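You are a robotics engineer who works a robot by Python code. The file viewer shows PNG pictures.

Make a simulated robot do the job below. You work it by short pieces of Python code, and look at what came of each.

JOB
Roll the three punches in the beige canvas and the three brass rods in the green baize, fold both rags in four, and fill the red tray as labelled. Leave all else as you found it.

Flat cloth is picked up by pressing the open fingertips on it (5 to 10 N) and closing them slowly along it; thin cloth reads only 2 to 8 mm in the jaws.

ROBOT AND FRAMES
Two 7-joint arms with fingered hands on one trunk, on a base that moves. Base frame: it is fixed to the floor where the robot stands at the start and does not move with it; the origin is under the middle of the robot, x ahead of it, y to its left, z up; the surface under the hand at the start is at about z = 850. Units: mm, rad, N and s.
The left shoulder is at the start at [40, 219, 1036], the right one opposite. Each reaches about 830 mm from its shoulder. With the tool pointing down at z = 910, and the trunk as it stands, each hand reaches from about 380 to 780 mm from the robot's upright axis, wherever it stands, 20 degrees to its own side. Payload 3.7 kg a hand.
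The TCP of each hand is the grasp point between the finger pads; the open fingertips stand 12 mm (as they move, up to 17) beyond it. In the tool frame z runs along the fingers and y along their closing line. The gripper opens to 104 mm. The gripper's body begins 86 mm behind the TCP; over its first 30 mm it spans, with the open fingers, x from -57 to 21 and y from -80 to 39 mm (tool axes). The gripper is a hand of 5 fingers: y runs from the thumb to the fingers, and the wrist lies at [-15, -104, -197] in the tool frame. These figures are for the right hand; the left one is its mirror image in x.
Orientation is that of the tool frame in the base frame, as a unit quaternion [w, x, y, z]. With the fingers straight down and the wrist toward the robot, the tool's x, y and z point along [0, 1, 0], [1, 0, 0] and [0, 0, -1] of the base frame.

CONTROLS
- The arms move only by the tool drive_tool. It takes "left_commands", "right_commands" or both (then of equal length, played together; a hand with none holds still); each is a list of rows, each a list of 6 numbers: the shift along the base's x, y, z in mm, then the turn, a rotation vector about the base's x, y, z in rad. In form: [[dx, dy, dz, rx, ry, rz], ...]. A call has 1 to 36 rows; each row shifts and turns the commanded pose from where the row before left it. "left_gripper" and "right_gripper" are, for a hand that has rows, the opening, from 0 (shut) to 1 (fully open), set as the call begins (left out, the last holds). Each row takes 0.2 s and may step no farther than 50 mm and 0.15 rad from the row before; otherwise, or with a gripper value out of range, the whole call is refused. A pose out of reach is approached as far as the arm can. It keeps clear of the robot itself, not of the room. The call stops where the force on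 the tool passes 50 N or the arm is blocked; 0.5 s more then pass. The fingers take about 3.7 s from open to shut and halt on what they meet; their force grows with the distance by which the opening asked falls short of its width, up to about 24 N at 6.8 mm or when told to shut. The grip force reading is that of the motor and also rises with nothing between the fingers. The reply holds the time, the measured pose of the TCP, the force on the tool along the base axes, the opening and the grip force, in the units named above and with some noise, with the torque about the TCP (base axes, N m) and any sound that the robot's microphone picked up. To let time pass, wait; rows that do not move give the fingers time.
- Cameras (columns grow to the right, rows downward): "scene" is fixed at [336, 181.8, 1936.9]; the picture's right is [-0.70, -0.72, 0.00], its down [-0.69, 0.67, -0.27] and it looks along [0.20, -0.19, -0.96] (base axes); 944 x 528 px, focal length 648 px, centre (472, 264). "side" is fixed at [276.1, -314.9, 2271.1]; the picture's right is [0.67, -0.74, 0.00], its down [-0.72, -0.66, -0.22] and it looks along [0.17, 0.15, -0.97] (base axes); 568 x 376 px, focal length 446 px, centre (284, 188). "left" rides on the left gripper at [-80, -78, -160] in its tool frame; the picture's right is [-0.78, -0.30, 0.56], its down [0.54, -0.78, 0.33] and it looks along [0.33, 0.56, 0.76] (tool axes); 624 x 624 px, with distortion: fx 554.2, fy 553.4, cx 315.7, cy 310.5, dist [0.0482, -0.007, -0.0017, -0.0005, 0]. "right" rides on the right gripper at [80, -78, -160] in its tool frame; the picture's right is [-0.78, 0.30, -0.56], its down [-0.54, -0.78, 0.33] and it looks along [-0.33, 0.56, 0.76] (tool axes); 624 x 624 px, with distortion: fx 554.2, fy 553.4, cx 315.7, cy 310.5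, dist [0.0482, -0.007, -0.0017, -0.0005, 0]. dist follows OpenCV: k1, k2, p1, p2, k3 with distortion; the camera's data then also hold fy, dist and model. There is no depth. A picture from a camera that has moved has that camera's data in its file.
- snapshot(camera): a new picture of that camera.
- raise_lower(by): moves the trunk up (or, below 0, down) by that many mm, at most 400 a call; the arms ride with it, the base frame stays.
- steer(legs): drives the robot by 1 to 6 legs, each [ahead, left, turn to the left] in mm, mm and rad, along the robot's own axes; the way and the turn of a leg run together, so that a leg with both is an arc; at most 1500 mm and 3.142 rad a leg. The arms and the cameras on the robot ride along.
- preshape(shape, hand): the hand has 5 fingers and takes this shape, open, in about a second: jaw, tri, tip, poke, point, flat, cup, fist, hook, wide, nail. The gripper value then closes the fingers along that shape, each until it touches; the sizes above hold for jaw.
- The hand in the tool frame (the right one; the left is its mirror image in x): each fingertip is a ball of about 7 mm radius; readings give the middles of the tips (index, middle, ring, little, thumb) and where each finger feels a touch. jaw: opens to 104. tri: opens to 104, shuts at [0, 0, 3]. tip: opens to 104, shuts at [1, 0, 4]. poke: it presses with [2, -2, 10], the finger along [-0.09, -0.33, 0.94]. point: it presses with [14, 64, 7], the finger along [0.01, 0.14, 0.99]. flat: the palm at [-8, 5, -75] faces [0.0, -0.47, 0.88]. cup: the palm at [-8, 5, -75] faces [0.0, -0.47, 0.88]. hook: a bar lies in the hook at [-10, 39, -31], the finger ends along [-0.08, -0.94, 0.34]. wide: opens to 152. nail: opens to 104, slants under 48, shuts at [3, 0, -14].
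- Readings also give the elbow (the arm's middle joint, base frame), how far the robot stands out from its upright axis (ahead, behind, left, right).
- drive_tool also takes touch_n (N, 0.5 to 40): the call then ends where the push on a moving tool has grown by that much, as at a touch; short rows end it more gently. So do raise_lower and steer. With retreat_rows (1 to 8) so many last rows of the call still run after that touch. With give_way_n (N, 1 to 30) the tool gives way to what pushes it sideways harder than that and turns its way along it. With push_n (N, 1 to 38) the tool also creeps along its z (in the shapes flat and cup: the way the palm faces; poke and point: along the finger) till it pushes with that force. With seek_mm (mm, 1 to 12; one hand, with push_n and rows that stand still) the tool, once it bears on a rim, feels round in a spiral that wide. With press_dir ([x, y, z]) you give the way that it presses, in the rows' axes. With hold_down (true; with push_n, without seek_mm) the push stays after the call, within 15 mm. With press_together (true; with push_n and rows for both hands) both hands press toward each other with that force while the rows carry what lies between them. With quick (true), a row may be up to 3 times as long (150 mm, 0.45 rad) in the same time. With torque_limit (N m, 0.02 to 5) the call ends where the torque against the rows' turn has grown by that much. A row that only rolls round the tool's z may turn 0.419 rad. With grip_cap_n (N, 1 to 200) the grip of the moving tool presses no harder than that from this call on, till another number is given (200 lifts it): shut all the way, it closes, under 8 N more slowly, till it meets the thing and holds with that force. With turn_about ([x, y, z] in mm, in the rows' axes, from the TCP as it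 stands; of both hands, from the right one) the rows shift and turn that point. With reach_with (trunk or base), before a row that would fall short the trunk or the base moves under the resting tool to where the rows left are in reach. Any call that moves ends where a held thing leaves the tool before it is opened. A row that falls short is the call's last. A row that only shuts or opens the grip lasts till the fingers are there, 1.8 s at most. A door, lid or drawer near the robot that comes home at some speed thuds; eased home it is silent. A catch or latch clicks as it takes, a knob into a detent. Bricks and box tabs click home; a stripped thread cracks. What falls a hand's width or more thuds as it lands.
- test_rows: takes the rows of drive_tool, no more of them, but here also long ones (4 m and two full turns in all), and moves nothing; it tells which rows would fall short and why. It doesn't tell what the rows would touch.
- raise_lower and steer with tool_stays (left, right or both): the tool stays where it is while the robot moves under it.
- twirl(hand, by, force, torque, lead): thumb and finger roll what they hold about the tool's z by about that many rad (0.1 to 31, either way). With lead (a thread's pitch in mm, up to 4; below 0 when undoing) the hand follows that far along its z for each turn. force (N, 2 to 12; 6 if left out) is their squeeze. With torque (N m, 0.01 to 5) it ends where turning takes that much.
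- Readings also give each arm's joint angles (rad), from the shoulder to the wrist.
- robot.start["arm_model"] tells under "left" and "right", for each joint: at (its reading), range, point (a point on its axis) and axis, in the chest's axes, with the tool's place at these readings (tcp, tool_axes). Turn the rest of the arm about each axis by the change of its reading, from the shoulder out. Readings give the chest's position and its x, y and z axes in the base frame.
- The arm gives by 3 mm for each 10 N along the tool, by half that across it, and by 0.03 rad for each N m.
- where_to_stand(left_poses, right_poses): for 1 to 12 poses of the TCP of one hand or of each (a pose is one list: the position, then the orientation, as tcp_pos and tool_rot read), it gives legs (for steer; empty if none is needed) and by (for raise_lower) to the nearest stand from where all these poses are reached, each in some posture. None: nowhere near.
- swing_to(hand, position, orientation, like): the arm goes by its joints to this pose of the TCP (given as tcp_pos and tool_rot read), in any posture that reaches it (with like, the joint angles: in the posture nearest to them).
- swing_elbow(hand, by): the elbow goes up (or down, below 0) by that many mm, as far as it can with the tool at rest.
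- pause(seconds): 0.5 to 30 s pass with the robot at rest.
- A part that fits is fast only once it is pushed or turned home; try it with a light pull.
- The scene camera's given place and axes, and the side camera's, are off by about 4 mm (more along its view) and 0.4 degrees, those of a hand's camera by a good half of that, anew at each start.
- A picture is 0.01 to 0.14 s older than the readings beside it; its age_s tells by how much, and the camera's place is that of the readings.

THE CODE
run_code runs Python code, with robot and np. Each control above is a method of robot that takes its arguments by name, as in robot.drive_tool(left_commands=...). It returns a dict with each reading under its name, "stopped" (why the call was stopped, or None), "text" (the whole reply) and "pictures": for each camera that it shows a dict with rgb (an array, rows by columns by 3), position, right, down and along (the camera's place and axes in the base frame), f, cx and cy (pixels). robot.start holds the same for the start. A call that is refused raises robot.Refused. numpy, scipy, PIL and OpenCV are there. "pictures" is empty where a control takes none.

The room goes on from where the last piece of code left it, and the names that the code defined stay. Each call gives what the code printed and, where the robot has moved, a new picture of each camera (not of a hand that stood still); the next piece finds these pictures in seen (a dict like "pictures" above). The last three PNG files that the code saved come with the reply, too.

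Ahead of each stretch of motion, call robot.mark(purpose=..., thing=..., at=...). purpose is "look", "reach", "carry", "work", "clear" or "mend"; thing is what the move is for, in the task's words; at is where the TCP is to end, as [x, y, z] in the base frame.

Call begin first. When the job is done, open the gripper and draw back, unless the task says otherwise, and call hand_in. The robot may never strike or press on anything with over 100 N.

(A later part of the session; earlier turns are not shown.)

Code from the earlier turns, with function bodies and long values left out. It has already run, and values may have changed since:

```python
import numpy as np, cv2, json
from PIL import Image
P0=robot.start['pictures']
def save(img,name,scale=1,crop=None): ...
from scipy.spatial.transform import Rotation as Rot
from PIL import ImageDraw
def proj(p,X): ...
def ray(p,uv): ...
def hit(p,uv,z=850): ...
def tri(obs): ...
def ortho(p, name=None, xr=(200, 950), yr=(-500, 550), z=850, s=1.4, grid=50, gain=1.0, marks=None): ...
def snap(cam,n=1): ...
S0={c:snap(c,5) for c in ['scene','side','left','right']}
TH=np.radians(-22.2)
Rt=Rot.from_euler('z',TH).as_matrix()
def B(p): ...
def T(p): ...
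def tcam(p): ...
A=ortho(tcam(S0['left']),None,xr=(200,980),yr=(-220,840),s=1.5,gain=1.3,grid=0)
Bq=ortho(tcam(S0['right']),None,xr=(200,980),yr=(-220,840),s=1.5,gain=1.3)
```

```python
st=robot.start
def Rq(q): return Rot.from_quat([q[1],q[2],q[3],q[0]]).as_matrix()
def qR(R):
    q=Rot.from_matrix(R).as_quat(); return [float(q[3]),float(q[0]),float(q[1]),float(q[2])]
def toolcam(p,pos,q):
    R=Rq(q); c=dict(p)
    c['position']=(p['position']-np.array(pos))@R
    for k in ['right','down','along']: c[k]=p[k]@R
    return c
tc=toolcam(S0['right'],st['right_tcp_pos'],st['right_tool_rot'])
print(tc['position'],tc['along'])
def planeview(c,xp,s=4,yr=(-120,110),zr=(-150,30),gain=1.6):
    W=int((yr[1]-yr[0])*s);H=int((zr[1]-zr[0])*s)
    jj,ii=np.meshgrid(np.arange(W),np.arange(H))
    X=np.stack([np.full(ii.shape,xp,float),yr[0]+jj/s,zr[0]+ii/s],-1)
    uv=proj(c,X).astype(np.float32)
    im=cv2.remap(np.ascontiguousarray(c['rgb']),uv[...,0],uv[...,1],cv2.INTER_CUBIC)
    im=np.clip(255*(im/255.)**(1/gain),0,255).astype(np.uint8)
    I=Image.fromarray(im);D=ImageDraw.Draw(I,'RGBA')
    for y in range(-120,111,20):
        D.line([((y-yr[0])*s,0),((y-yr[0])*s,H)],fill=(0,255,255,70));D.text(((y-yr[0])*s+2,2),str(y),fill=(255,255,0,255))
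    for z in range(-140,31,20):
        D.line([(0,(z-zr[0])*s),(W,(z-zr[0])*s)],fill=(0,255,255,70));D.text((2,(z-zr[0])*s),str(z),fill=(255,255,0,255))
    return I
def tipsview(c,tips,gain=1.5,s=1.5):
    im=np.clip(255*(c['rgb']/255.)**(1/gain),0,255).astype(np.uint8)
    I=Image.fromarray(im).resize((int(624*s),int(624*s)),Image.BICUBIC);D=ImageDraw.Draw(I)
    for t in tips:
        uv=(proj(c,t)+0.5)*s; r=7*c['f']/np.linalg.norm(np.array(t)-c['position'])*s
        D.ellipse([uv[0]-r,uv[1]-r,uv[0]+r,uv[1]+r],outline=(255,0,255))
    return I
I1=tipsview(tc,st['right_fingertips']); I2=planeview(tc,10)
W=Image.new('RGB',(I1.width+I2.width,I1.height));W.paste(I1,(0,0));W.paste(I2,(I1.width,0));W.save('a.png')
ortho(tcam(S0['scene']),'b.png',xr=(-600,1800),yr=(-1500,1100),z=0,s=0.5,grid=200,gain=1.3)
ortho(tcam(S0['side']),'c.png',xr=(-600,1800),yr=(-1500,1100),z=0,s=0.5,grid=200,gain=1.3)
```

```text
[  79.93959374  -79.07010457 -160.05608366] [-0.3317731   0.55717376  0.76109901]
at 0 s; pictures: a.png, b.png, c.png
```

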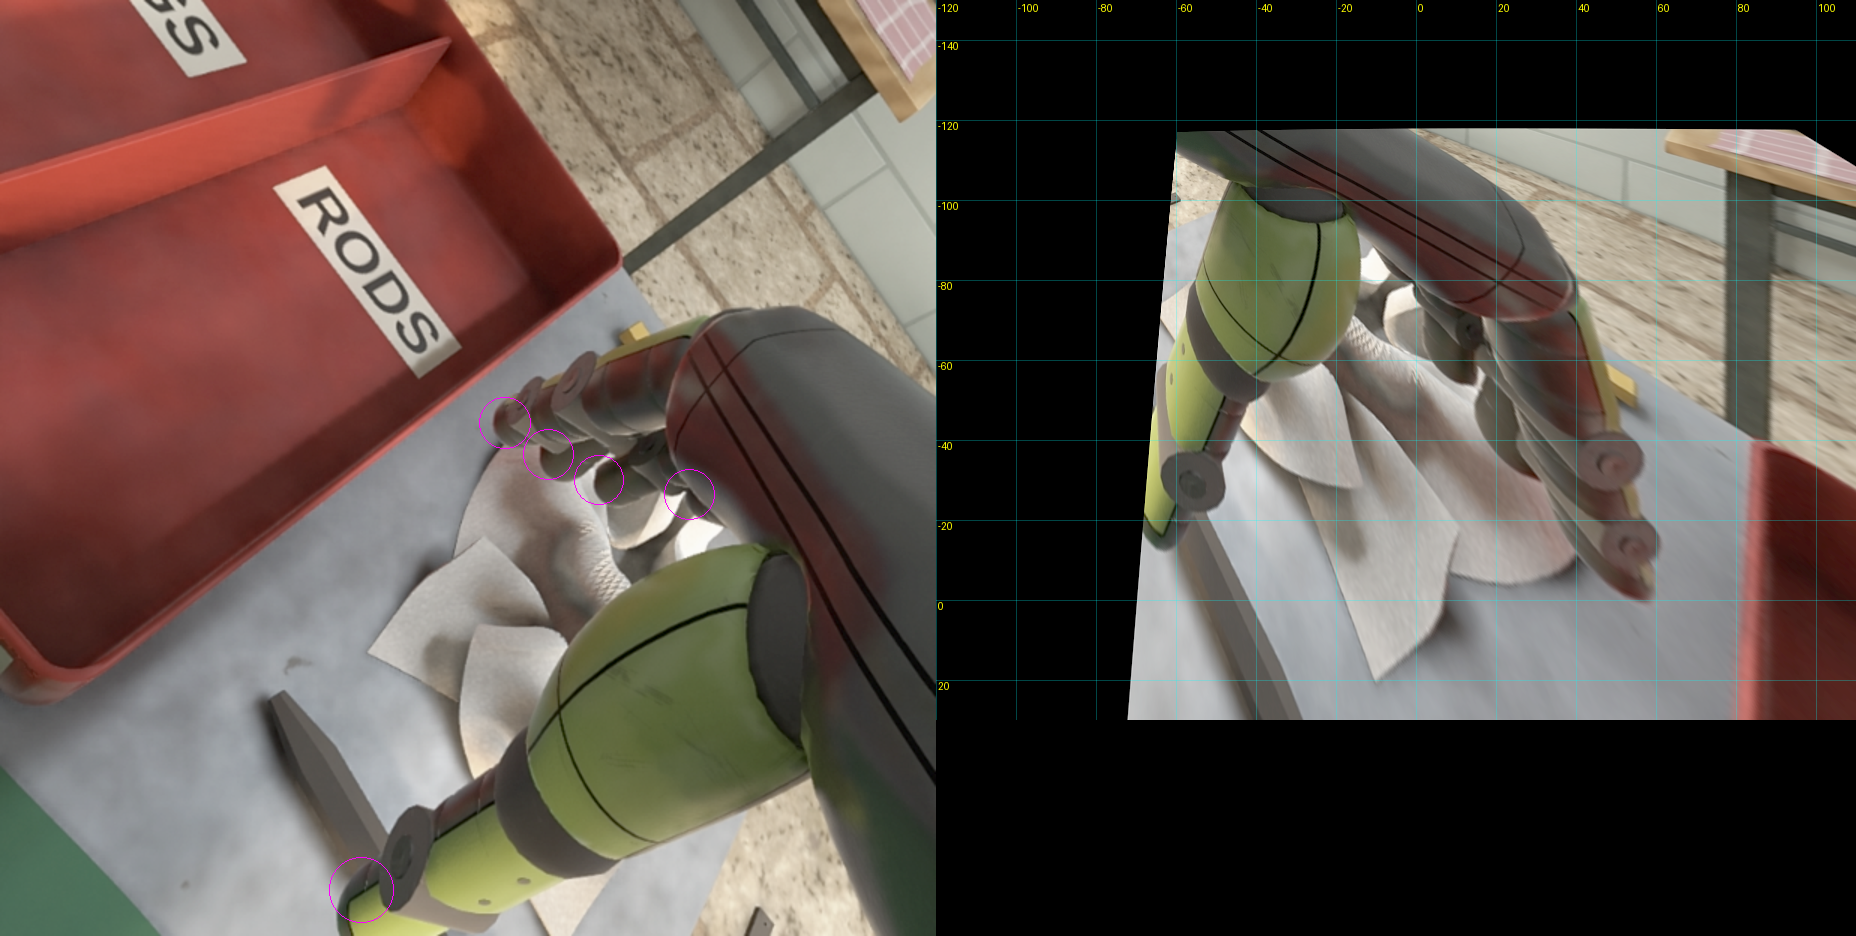

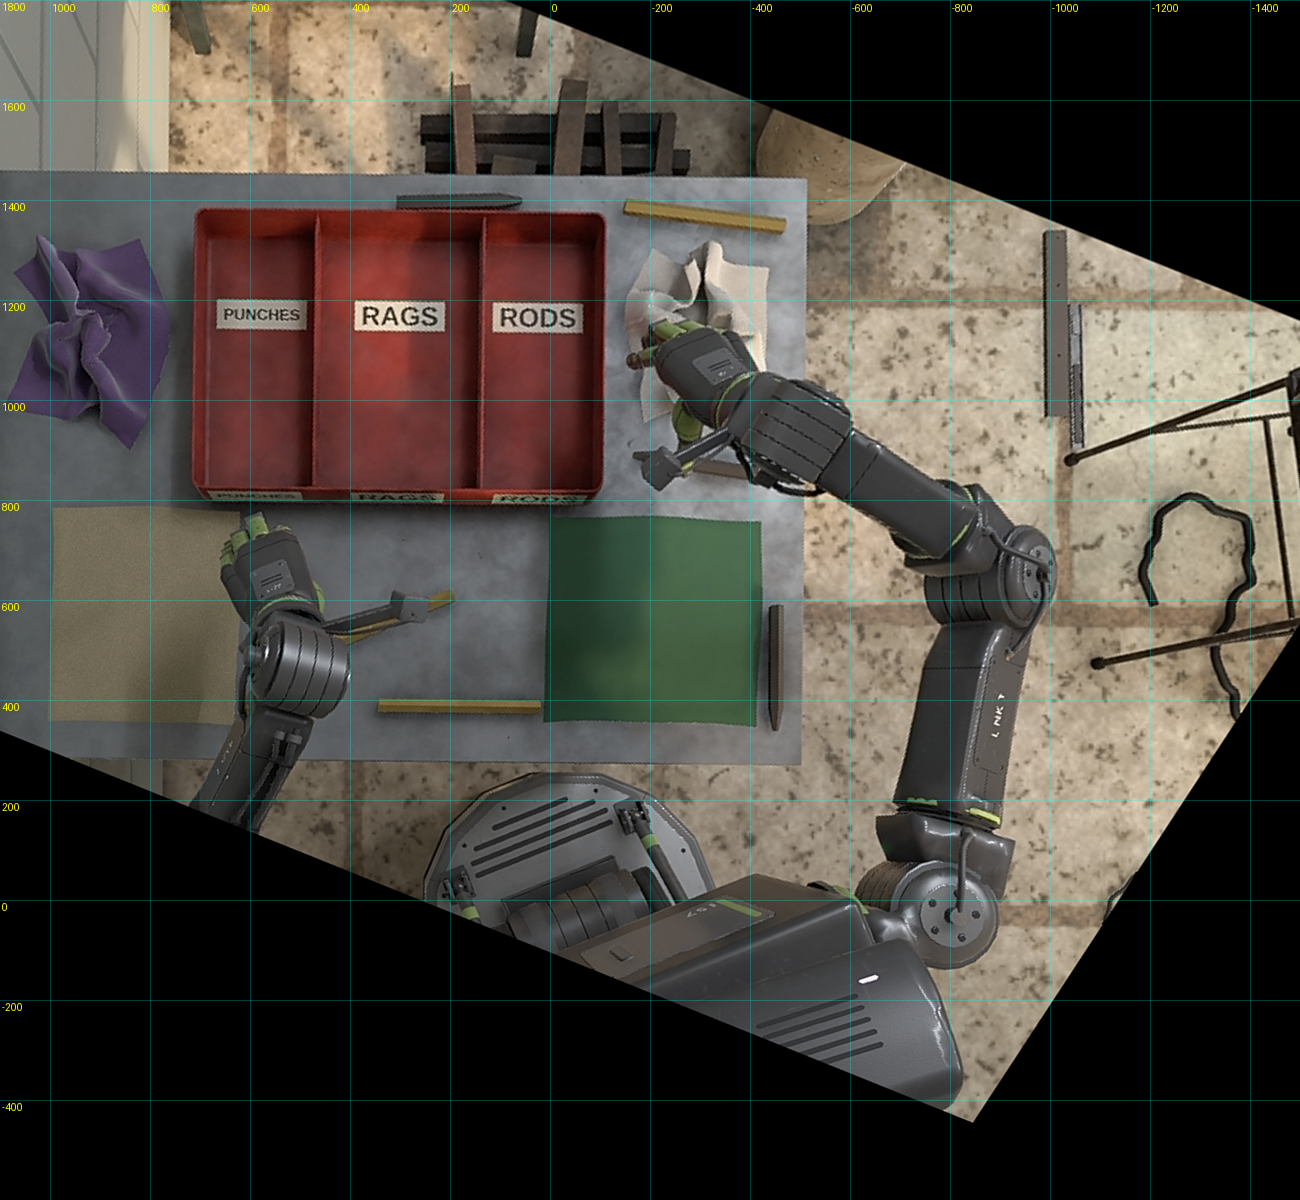

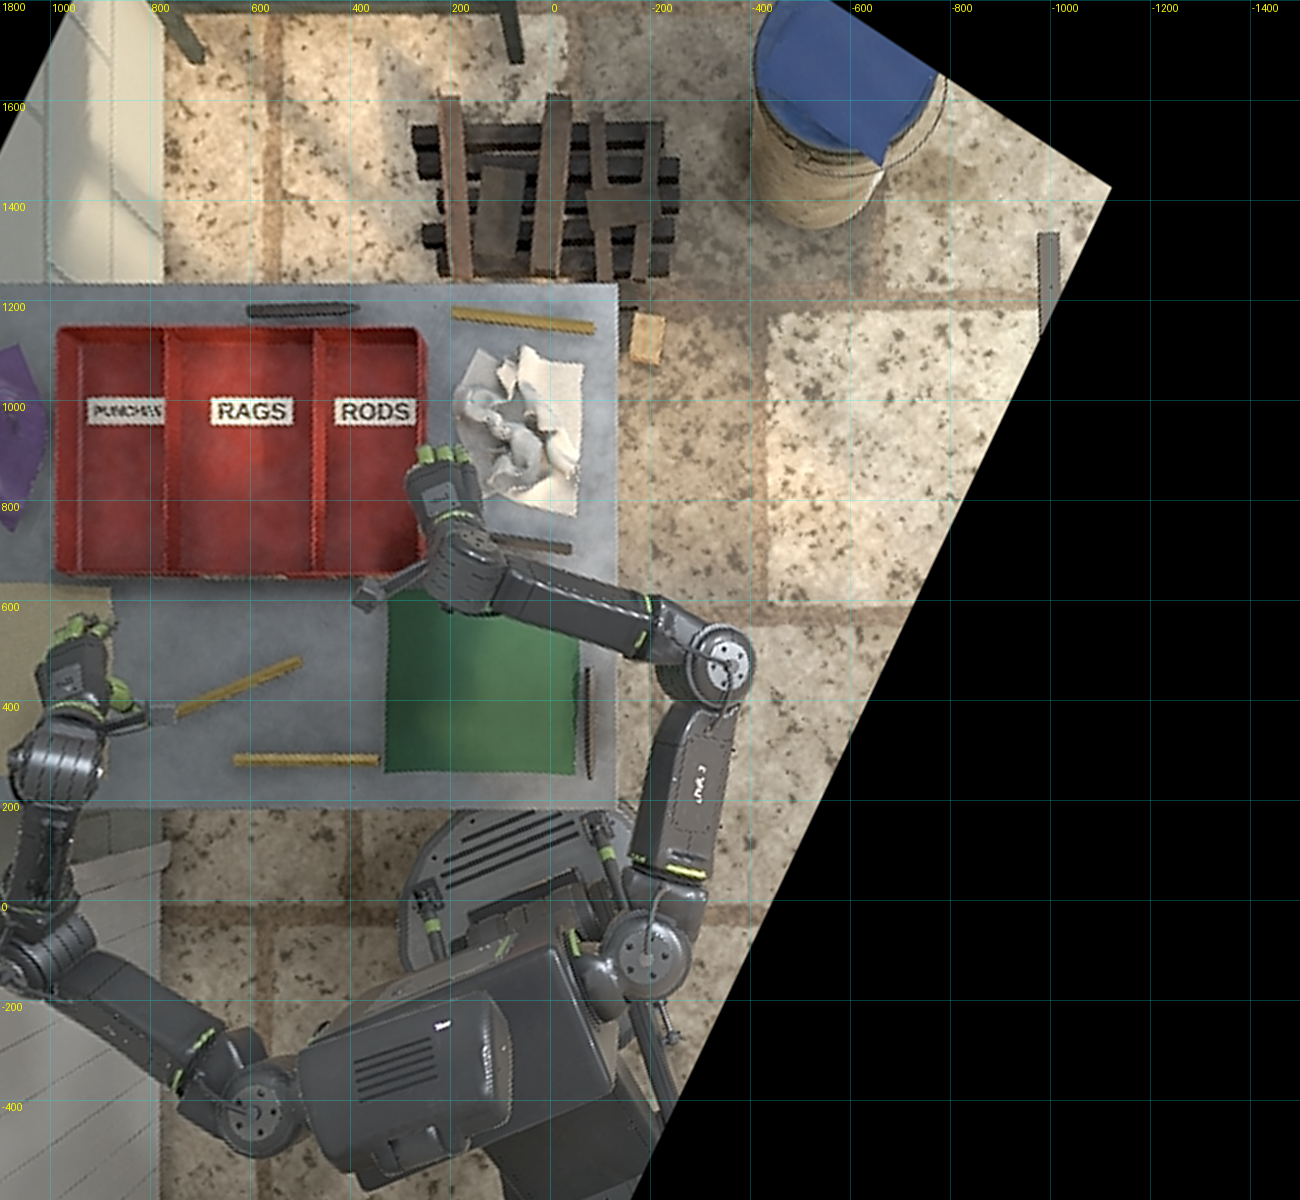

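```python
AM=st['arm_model']
def fk(hand,q,chest=None):
    m=AM[hand]; R=np.eye(3); t=np.zeros(3); pts=[]
    for i in range(7):
        a=np.array(m['axis'][i]); a=a/np.linalg.norm(a); p=np.array(m['point'][i])
        pts.append(R@p+t)
        Ri=Rot.from_rotvec(a*(q[i]-m['at'][i])).as_matrix()
        t=R@(p-Ri@p)+t; R=R@Ri
    return R@np.array(m['tcp'])+t, R@np.array(m['tool_axes']).T, np.array(pts)
for h in ['left','right']:
    p,R,pts=fk(h,st[h+'_joint angles']); print(p+st['chest position'],st[h+'_tcp_pos'],pts[3]+st['chest position'])
    print(np.round((pts-p)@R,0))
r=robot.test_rows(right_commands=[[200,0,-100,0,0,0]])
print(r)
r=robot.test_rows(right_commands=[[-150,0,-100,0,0,0]])
print(r['text'])
def Rtool(yaw=0,pitch=0,roll=0):
    # bench-frame tool orientation: yaw about z (left +), pitch: + = fingers point ahead, roll about closing line
    R0=np.array([[0,1,0],[1,0,0],[0,0,-1.]]).T
    return Rot.from_euler('z',yaw,degrees=True).as_matrix()@Rot.from_euler('y',-pitch,degrees=True).as_matrix()@Rot.from_euler('x',roll,degrees=True).as_matrix()@R0
print(Rtool(0,20)[:,2])
def pose(p,R): return list(map(float,B(p)))+qR(Rt@R)
print(robot.where_to_stand(right_poses=[pose([873,-42,862],Rtool())])['text'])
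print(robot.where_to_stand(right_poses=[pose([883,235,862],Rtool())])['text'])
print(robot.where_to_stand(right_poses=[pose([380,587,862],Rtool())])['text'])
save(S0['side']['rgb'],'a.png',5,(40,190,290,376))
save(S0['scene']['rgb'],'b.png',3,(490,320,944,528))
```

```text
[547.06028121 206.81362925 980.73212908] [549.0, 207.4, 977.2] [ 294.90338205  406.50553042 1003.25953664]
[[ -61. -506.  -56.]
 [   7. -507.  -56.]
 [  67. -435.  -43.]
 [ 197. -254.  -23.]
 [ 146. -195.  -78.]
 [  15. -104. -197.]
 [  15.  -71. -153.]]
[ 577.80386637 -194.98396807  977.58236079] [579.6, -194.5, 974.6] [ 302.35978899 -398.55366391 1029.27129347]
[[  40. -538.  -62.]
 [ -28. -537.  -61.]
 [ -85. -461.  -56.]
 [-206. -274.  -52.]
 [-153. -209.  -98.]
 [ -15. -104. -197.]
 [ -15.  -71. -153.]]
{'stopped': None, 'text': 'right hand would fall short: row 1 (row 1: joint 7 at its end (1 is at the shoulder); short by 27.0 mm and 0.0 rad; no clear posture reaches the last pose from here; it does with the base 100.0 mm ahead and 0.0 to the left; it does with the tool turned by [0.0, -0.524, 0.0] rad about the base axes; with reach_with the robot looks for a place from which the rows are in reach)\nright fingertips at the last pose, as now bent (base frame): [[836.0, -189.0, 873.0], [837.0, -206.0, 872.0], [837.0, -223.0, 876.0], [835.0, -238.0, 895.0], [719.0, -194.0, 874.0]]', 'right hand would fall short': 'row 1 (row 1: joint 7 at its end (1 is at the shoulder); short by 27.0 mm and 0.0 rad; no clear posture reaches the last pose from here; it does with the base 100.0 mm ahead and 0.0 to the left; it does with the tool turned by [0.0, -0.524, 0.0] rad about the base axes; with reach_with the robot looks for a place from which the rows are in reach)', 'right fingertips at the last pose, as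 now bent (base frame)': [[836.0, -189.0, 873.0], [837.0, -206.0, 872.0], [837.0, -223.0, 876.0], [835.0, -238.0, 895.0], [719.0, -194.0, 874.0]], 'pictures': {}}
every row is in reach
right fingertips at the last pose, as now bent (base frame): [[486.0, -189.0, 873.0], [487.0, -206.0, 872.0], [487.0, -223.0, 876.0], [485.0, -238.0, 895.0], [369.0, -194.0, 874.0]]
[ 0.34202014  0.         -0.93969262]
legs: [[150.0, 75.0, 0.0], [0.0, 0.0, 0.262]]
by: 0.0
legs: [[300.0, 150.0, 0.0]]
by: 100.0
legs: [[225.0, 225.0, 0.0]]
by: 0.0
at 0 s; pictures: scene, side, a.png, b.png
```

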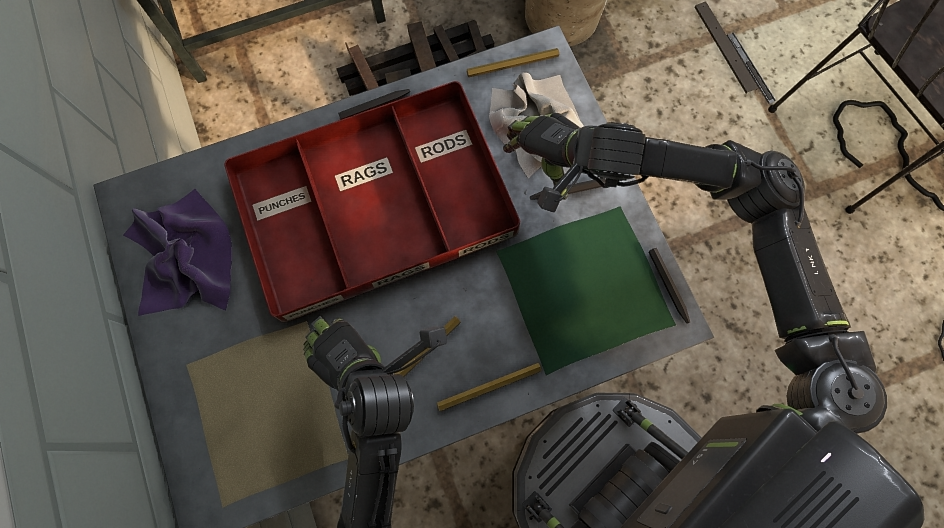

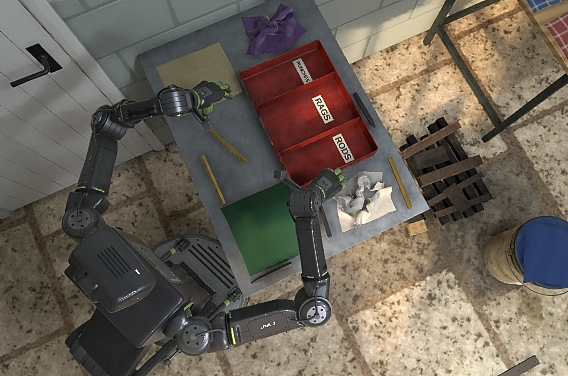

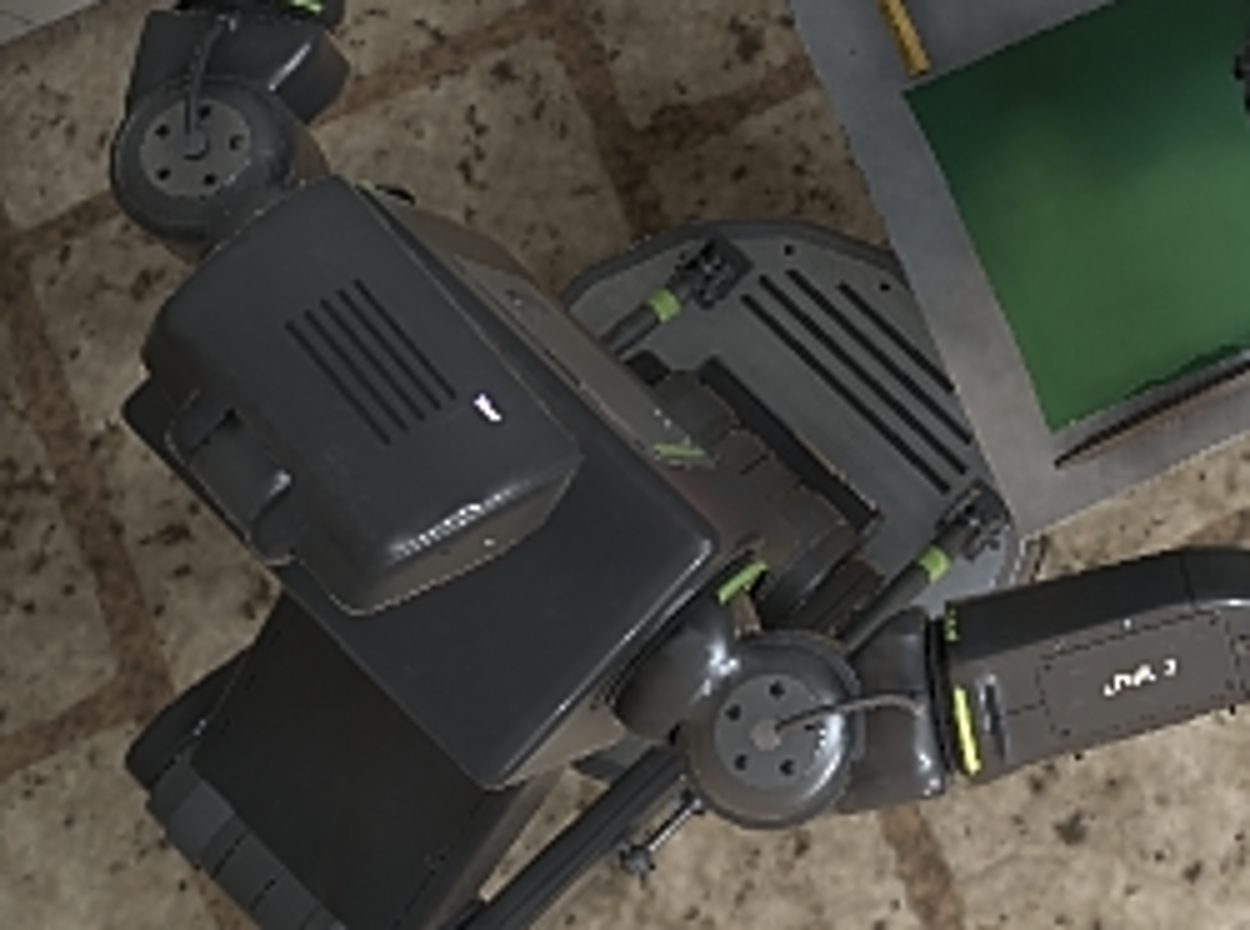

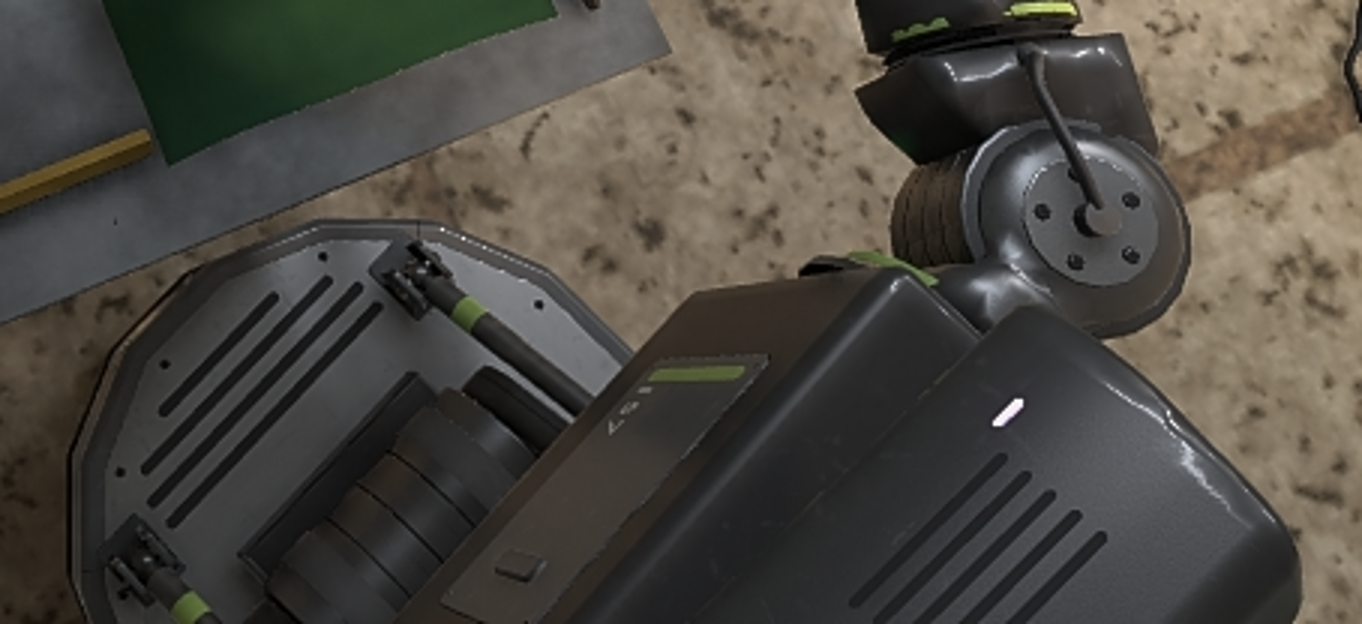

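```python
from scipy.optimize import least_squares
def rod(a,t):
    K=np.array([[0,-a[2],a[1]],[a[2],0,-a[0]],[-a[1],a[0],0]]); return np.eye(3)+np.sin(t)*K+(1-np.cos(t))*K@K
AX={h:np.array([np.array(a)/np.linalg.norm(a) for a in AM[h]['axis']]) for h in AM}
PT={h:np.array(AM[h]['point']) for h in AM}
RNG={h:np.array(AM[h]['range']) for h in AM}
def fkj(hand,q):
    m=AM[hand]; R=np.eye(3); t=np.zeros(3); pts=[];axs=[]
    for i in range(7):
        a=AX[hand][i]; p=PT[hand][i]
        pts.append(R@p+t); axs.append(R@a)
        Ri=rod(a,q[i]-m['at'][i]); t=R@(p-Ri@p)+t; R=R@Ri
    return R@np.array(m['tcp'])+t, R@np.array(m['tool_axes']).T, np.array(pts), np.array(axs)
def ik(hand,p,R,q0,iters=60,wn=0.15):
    q=np.array(q0,float); lo,hi=RNG[hand].T; mid=(lo+hi)/2; hw=(hi-lo)/2
    for k in range(iters):
        P,Rc,pts,axs=fkj(hand,q)
        e=np.r_[(p-P)/300.,Rot.from_matrix(R@Rc.T).as_rotvec()]
        J=np.vstack([np.cross(axs,P-pts).T/300.,axs.T])
        Jp=J.T@np.linalg.inv(J@J.T+1e-3*np.eye(6))
        x=(q-mid)/hw
        g=-wn*x**7 if k<iters-10 else 0*x
        dq=Jp@e+(np.eye(7)-Jp@J)@g
        n=np.abs(dq).max()
        if n>0.25: dq*=0.25/n
        q=np.clip(q+dq,lo+0.02,hi-0.02)
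    P,Rc,pts,axs=fkj(hand,q)
    return q,np.linalg.norm(P-p),np.linalg.norm(Rot.from_matrix(R@Rc.T).as_rotvec()),pts
QL=np.array(st['left_joint angles']); QR=np.array(st['right_joint angles']); QRf=QR+np.array([0,0,0,0,np.pi,-2*QR[5],np.pi])
def chk(hand,stand,p,R,q0=None,pr=True,tag=''):
    # stand=(u,v,heading deg in bench frame, chest z)
    Rz=Rot.from_euler('z',stand[2],degrees=True).as_matrix(); c=np.array([stand[0],stand[1],stand[3]])+Rz@np.array([4,0,0])
    if q0 is None: q0=QL if hand=='left' else QRf
    q,ep,er,pts=ik(hand,Rz.T@(np.array(p,float)-c),Rz.T@R,q0)
    lo,hi=RNG[hand].T; mg=np.minimum(q-lo,hi-q)
    el=Rz@pts[3]+c
    if pr: print(tag,hand,'err %.1f %.2f'%(ep,er),'q',np.round(q,2),'margin %.2f j%d'%(mg.min(),mg.argmin()+1),'elbow',np.round(el))
    return q,ep,er,mg.min(),el
s0=(0,0,22.2,1036)
for nm,p,R in [('p1',[368,-122,862],Rtool(90)),('p2',[595,-30,862],Rtool(-8)),('r1',[320,235,862],Rtool(0)),('r2',[412,325,862],Rtool(22)),('bz',[400,15,862],Rtool(0))]:
    chk('right',s0,p,R,QR,tag=nm); chk('right',s0,p,R,QRf,tag=nm+'f'); chk('left',s0,p,R,tag=nm)
# chest front and tray height by triangulation
sc,sd=S0['scene'],S0['side']
print('chest corner',tri([(sc,np.array([490+897/3,320+277/3])),(sd,np.array([40+708/5,190+545/5]))]))
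print('chest plate',tri([(sc,np.array([490+742/3,320+373/3])),(sd,np.array([40+698/5,190+453/5]))]))
print('plate r',tri([(sc,np.array([490+768/3,320+356/3])),(sd,np.array([40+712/5,190+468/5]))]))
```

```text
p1 right err 25.7 0.66 q [ 1.13  1.61 -1.03  2.36 -1.19  1.05 -2.98] margin 0.02 j7 elbow [ 248. -479. 1044.]
p1f right err 0.0 0.00 q [ 0.91  1.66 -0.85  2.38  1.97 -1.   -0.54] margin 0.14 j4 elbow [ 239. -482. 1055.]
p1 left err 192.3 0.42 q [ 1.89 -0.38 -1.73  0.97  1.81 -1.99  2.87] margin 0.02 j2 elbow [ 261.  196. 1123.]
p2 right err 0.0 0.00 q [ 1.69  0.86 -1.65  1.84 -2.14  1.52 -1.61] margin 0.48 j6 elbow [ 412. -313. 1062.]
p2f right err 0.0 0.00 q [ 1.56  0.86 -1.48  1.84  0.94 -1.6   1.48] margin 0.41 j6 elbow [ 413. -313. 1036.]
p2 left err 19.4 0.03 q [ 1.57 -0.38 -1.47  0.76  1.09 -1.13  0.72] margin 0.02 j2 elbow [ 273.  201. 1040.]
r1 right err 0.0 0.00 q [ 2.03 -0.17 -1.85  1.77 -1.68  1.56 -0.86] margin 0.23 j2 elbow [ 353.  -15. 1169.]
r1f right err 0.0 0.00 q [ 2.   -0.16 -1.83  1.77  1.44 -1.6   2.28] margin 0.24 j2 elbow [ 358.  -16. 1161.]
r1 left err 0.0 0.00 q [ 1.39  0.82 -1.28  2.39  1.01 -1.5   1.13] margin 0.13 j4 elbow [  85.  507. 1001.]
r2 right err 0.0 0.00 q [ 1.76 -0.14 -1.73  1.35 -1.99  1.4  -1.58] margin 0.26 j2 elbow [ 381.  -13. 1094.]
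r2f right err 0.0 0.00 q [ 1.64 -0.13 -1.58  1.35  1.   -1.52  1.5 ] margin 0.27 j2 elbow [ 387.  -14. 1058.]
r2 left err 0.0 0.00 q [ 1.41  0.76 -1.3   2.    0.93 -1.52  1.17] margin 0.48 j6 elbow [ 102.  499. 1003.]
bz right err 0.0 0.00 q [ 2.01  0.63 -1.92  2.41 -1.94  1.6  -0.99] margin 0.10 j4 elbow [ 412. -255. 1145.]
bzf right err 0.0 0.00 q [ 1.97  0.65 -1.88  2.41  1.19 -1.64  2.14] margin 0.10 j4 elbow [ 416. -257. 1134.]
bz left err 0.0 0.00 q [ 1.68  0.   -1.59  1.89  1.03 -1.49  1.54] margin 0.41 j2 elbow [ 255.  320. 1073.]
chest corner (array([  86.91109078, -135.98114002, 1098.93681121]), [array([1.1, 1.4]), array([ 0.7, -0.5])])
chest plate (array([  96.19688817,  -82.6840424 , 1022.7924779 ]), [array([-3.5, -4.8]), array([-2.4,  1.4])])
plate r (array([  95.69598171,  -95.01385314, 1029.89547971]), [array([-4. , -5.5]), array([-2.8,  1.6])])
at 0 s; pictures: none, as the robot has not moved
```

```python
def patch(c,ctr,hw,s=2.0):
    W=int(2*hw[1]*s);H=int(2*hw[0]*s)
    jj,ii=np.meshgrid(np.arange(W),np.arange(H))
    X=np.stack([ctr[0]+hw[0]-ii/s,ctr[1]+hw[1]-jj/s,np.full(ii.shape,ctr[2],float)],-1)
    uv=proj(c,X).astype(np.float32)
    return cv2.remap(np.ascontiguousarray(c['rgb']),uv[...,0],uv[...,1],cv2.INTER_CUBIC)
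def match(c0,c1,ctr,hw,srch=22,s=2.0,blur=2.5):
    a=patch(c0,ctr,hw,s).astype(np.float32); b=patch(c1,ctr,(hw[0]+srch,hw[1]+srch),s).astype(np.float32)
    a=cv2.GaussianBlur(a,(0,0),blur);b=cv2.GaussianBlur(b,(0,0),blur)
    r=cv2.matchTemplate(b,a,cv2.TM_CCOEFF_NORMED); i,j=np.unravel_index(r.argmax(),r.shape)
    def sub(m,z,p): 
        d=m-2*z+p; return 0 if d==0 else 0.5*(m-p)/d
    di=sub(r[i-1,j],r[i,j],r[i+1,j]) if 0<i<r.shape[0]-1 else 0
    dj=sub(r[i,j-1],r[i,j],r[i,j+1]) if 0<j<r.shape[1]-1 else 0
    return np.array([ctr[0]+srch-(i+di)/s,ctr[1]+srch-(j+dj)/s,ctr[2]]),r.max()
C0={k:tcam(v) for k,v in S0.items()}
feats=[('punL',[764,485,850],(22,24),['side','left'],'tray'),('punR',[764,440,850],(22,20),['side','left'],'tray'),
('ragL',[762,335,850],(22,22),['side'],'tray'),('ragR',[762,262,850],(22,16),['side','right'],'tray'),
('rodL',[761,180,850],(22,20),['side','right'],'tray'),('rodR',[760,125,850],(22,16),['side','right'],'tray'),
('canFL',[547,688,850],(15,15),['side'],'t'),('canNL',[308,693,850],(15,15),['side'],'t'),
('bzNL',[306,137,850],(8,10),['side'],'t'),('bzNR',[301,-101,850],(12,8),['side'],'t'),
('tFR',[916,-158,850],(12,12),['side'],'t'),('wc',[644,25,850],(12,12),['right'],'t'),('stain',[619,40,850],(8,10),['right'],'t'),
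('pur1',[613,602,850],(12,14),['side'],'t'),('pur2',[848,592,850],(10,14),['side','left'],'t'),('pur3',[658,740,850],(14,14),['side'],'t'),('tFL',[925,758,850],(10,10),['left'],'t'),('wfr',[817,-115,850],(10,12),['side'],'t')]
OBS=[]
for nm,ctr,hw,cs,kind in feats:
    o=[('scene',proj(C0['scene'],np.array(ctr,float)))]
    for c in cs:
        X,sco=match(C0['scene'],C0[c],ctr,hw); print(nm,c,np.round(X-ctr,1),round(float(sco),2))
        if sco>0.75:o.append((c,proj(C0[c],X)))
    OBS.append((nm,np.array(ctr,float),o,kind))
def cmod(c,d):
    q=dict(c); R=Rot.from_rotvec(d[3:]).as_matrix(); q['position']=c['position']+d[:3]
    for k in ['right','down','along']: q[k]=R@c[k]
    return q
names=['scene','side','left','right']
def res(x):
    cs={n:cmod(C0[n],x[6*i:6*i+6]) for i,n in enumerate(names)}; zt=x[24]; r=[(zt-850)/8,(x[25]-3)/1.5]
    for i,n in enumerate(names):
        sp,sa=(4,np.radians(.35)) if i<2 else (3,np.radians(.35))
        r+=list(x[6*i:6*i+3]/sp)+list(x[6*i+3:6*i+6]/sa)
    for k,(nm,ctr,o,kind) in enumerate(OBS):
        X=np.r_[x[26+2*k:28+2*k],zt+(x[25] if kind=='tray' else 1)]
        for c,uv in o: r+=list((proj(cs[c],X)-uv)/(0.5 if c in('scene','side') else 1.2))
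    return np.array(r)
x0=np.r_[np.zeros(24),850,3,np.concatenate([o[1][:2] for o in OBS])]
sol=least_squares(res,x0,loss='soft_l1',x_scale=np.r_[np.tile([1,1,1,.002,.002,.002],4),np.ones(len(x0)-24)])
print(np.round(sol.x[:24].reshape(4,6)*[1,1,1,57.3,57.3,57.3],2),sol.x[24:26],np.round(res(sol.x)[26:],1))
```

```text
punL side [-11.5   5.    0. ] 0.95
punL left [-3.1 -2.1  0. ] 0.99
punR side [-11.1   4.3   0. ] 0.93
punR left [-3.1 -1.6  0. ] 0.98
ragL side [-9.9  4.9  0. ] 0.97
ragR side [-9.3  4.6  0. ] 0.96
ragR right [8.7 1.3 0. ] 0.98
rodL side [-8.6  5.1  0. ] 0.97
rodL right [ 9.3 -0.2  0. ] 0.98
rodR side [-8.  5.  0.] 0.96
rodR right [ 9.6 -1.5  0. ] 0.98
canFL side [-12.    2.1   0. ] 0.96
canNL side [-12.7   0.5   0. ] 0.96
bzNL side [-7. -0.  0.] 0.98
bzNR side [-4.7  0.3  0. ] 0.98
tFR side [-4.6  3.6  0. ] 0.92
wc right [ 6.9 -3.9  0. ] 0.83
stain right [ 6.1 -4.   0. ] 0.89
pur1 side [-11.9   1.8   0. ] 0.97
pur2 side [-12.4   4.5   0. ] 0.98
pur2 left [ 8.1 -1.3  0. ] 0.79
pur3 side [-12.6   2.1   0. ] 0.92
tFL left [-12.6 -13.3   0. ] 0.99
wfr side [-5.4  4.5  0. ] 0.99
[[ 0.42  0.54 -0.12 -0.16 -0.06  0.14]
 [ 1.13 -0.72  0.48 -0.07 -0.24 -0.36]
 [ 0.44 -1.12  1.74  0.14 -0.26  0.08]
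 [-1.42  1.24 -2.21  0.07  0.22  0.02]] [850.51768348   2.96639152] [-0.1  0.2  0.1  0.3 -0.1 -0.2 -0.1  0.4 -0.1 -0.1  0.1 -0.5 -0.1  0.1
  0.1  0.2  0.   0.1  0.1  0.   0.1 -0.  -0.2  0.1  0.2  0.1 -0.1  0.1
 -0.1 -0.   0.2  0.1 -0.1  0.1 -0.1 -0.1 -0.2  0.1  0.   0.1  0.2 -0.
  0.1 -0.1 -0.2 -0.1 -0.1 -0.1 -0.2  0.2  0.3 -0.2 -0.4 -0.5 -0.1 -0.1
 -0.   0.1  0.2  0.  -0.  -0.1  0.1 -0.  -0.1 -0.3 -0.3 -0.3  0.4 -0.
  1.4  7.5  0.  -0.1 -0.3 -0.1  0.3  0.  -2.1 -0.4 -0.   0.1  0.1  0.1]
at 0 s; pictures: none, as the robot has not moved
```

```python
DC={n:sol.x[6*i:6*i+6].copy() for i,n in enumerate(names)}
def cam(p,n):
    c=tcam(p)
    return cmod(c,DC[n]) if n in('scene','side') else c
CS={n:cmod(C0[n],DC[n]) for n in names}
def tile(ims,name,cols=None):
    cols=cols or len(ims); rows=(len(ims)+cols-1)//cols
    w=max(i.width for i in ims);h=max(i.height for i in ims)
    W=Image.new('RGB',(w*cols,h*rows))
    for k,i in enumerate(ims): W.paste(i,((k%cols)*w,(k//cols)*h))
    W.save(name)
tile([ortho(CS[n],None,xr=(820,930),yr=(-160,330),z=858,s=3.4,grid=20,gain=1.5) for n in ['scene','side']],'a.png',1)
tile([ortho(CS[n],None,xr=(270,640),yr=(-170,70),z=858,s=2.6,grid=20,gain=1.5) for n in ['scene','side']]+[ortho(CS['right'],None,xr=(520,700),yr=(-100,70),z=858,s=3.6,grid=20,gain=1.5)],'b.png',3)
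tile([ortho(CS[n],None,xr=(530,880),yr=(60,560),z=905,s=1.8,grid=20,gain=1.5) for n in ['scene','side','left','right']],'c.png',2)
```

```text
at 0 s; pictures: a.png, b.png, c.png
```

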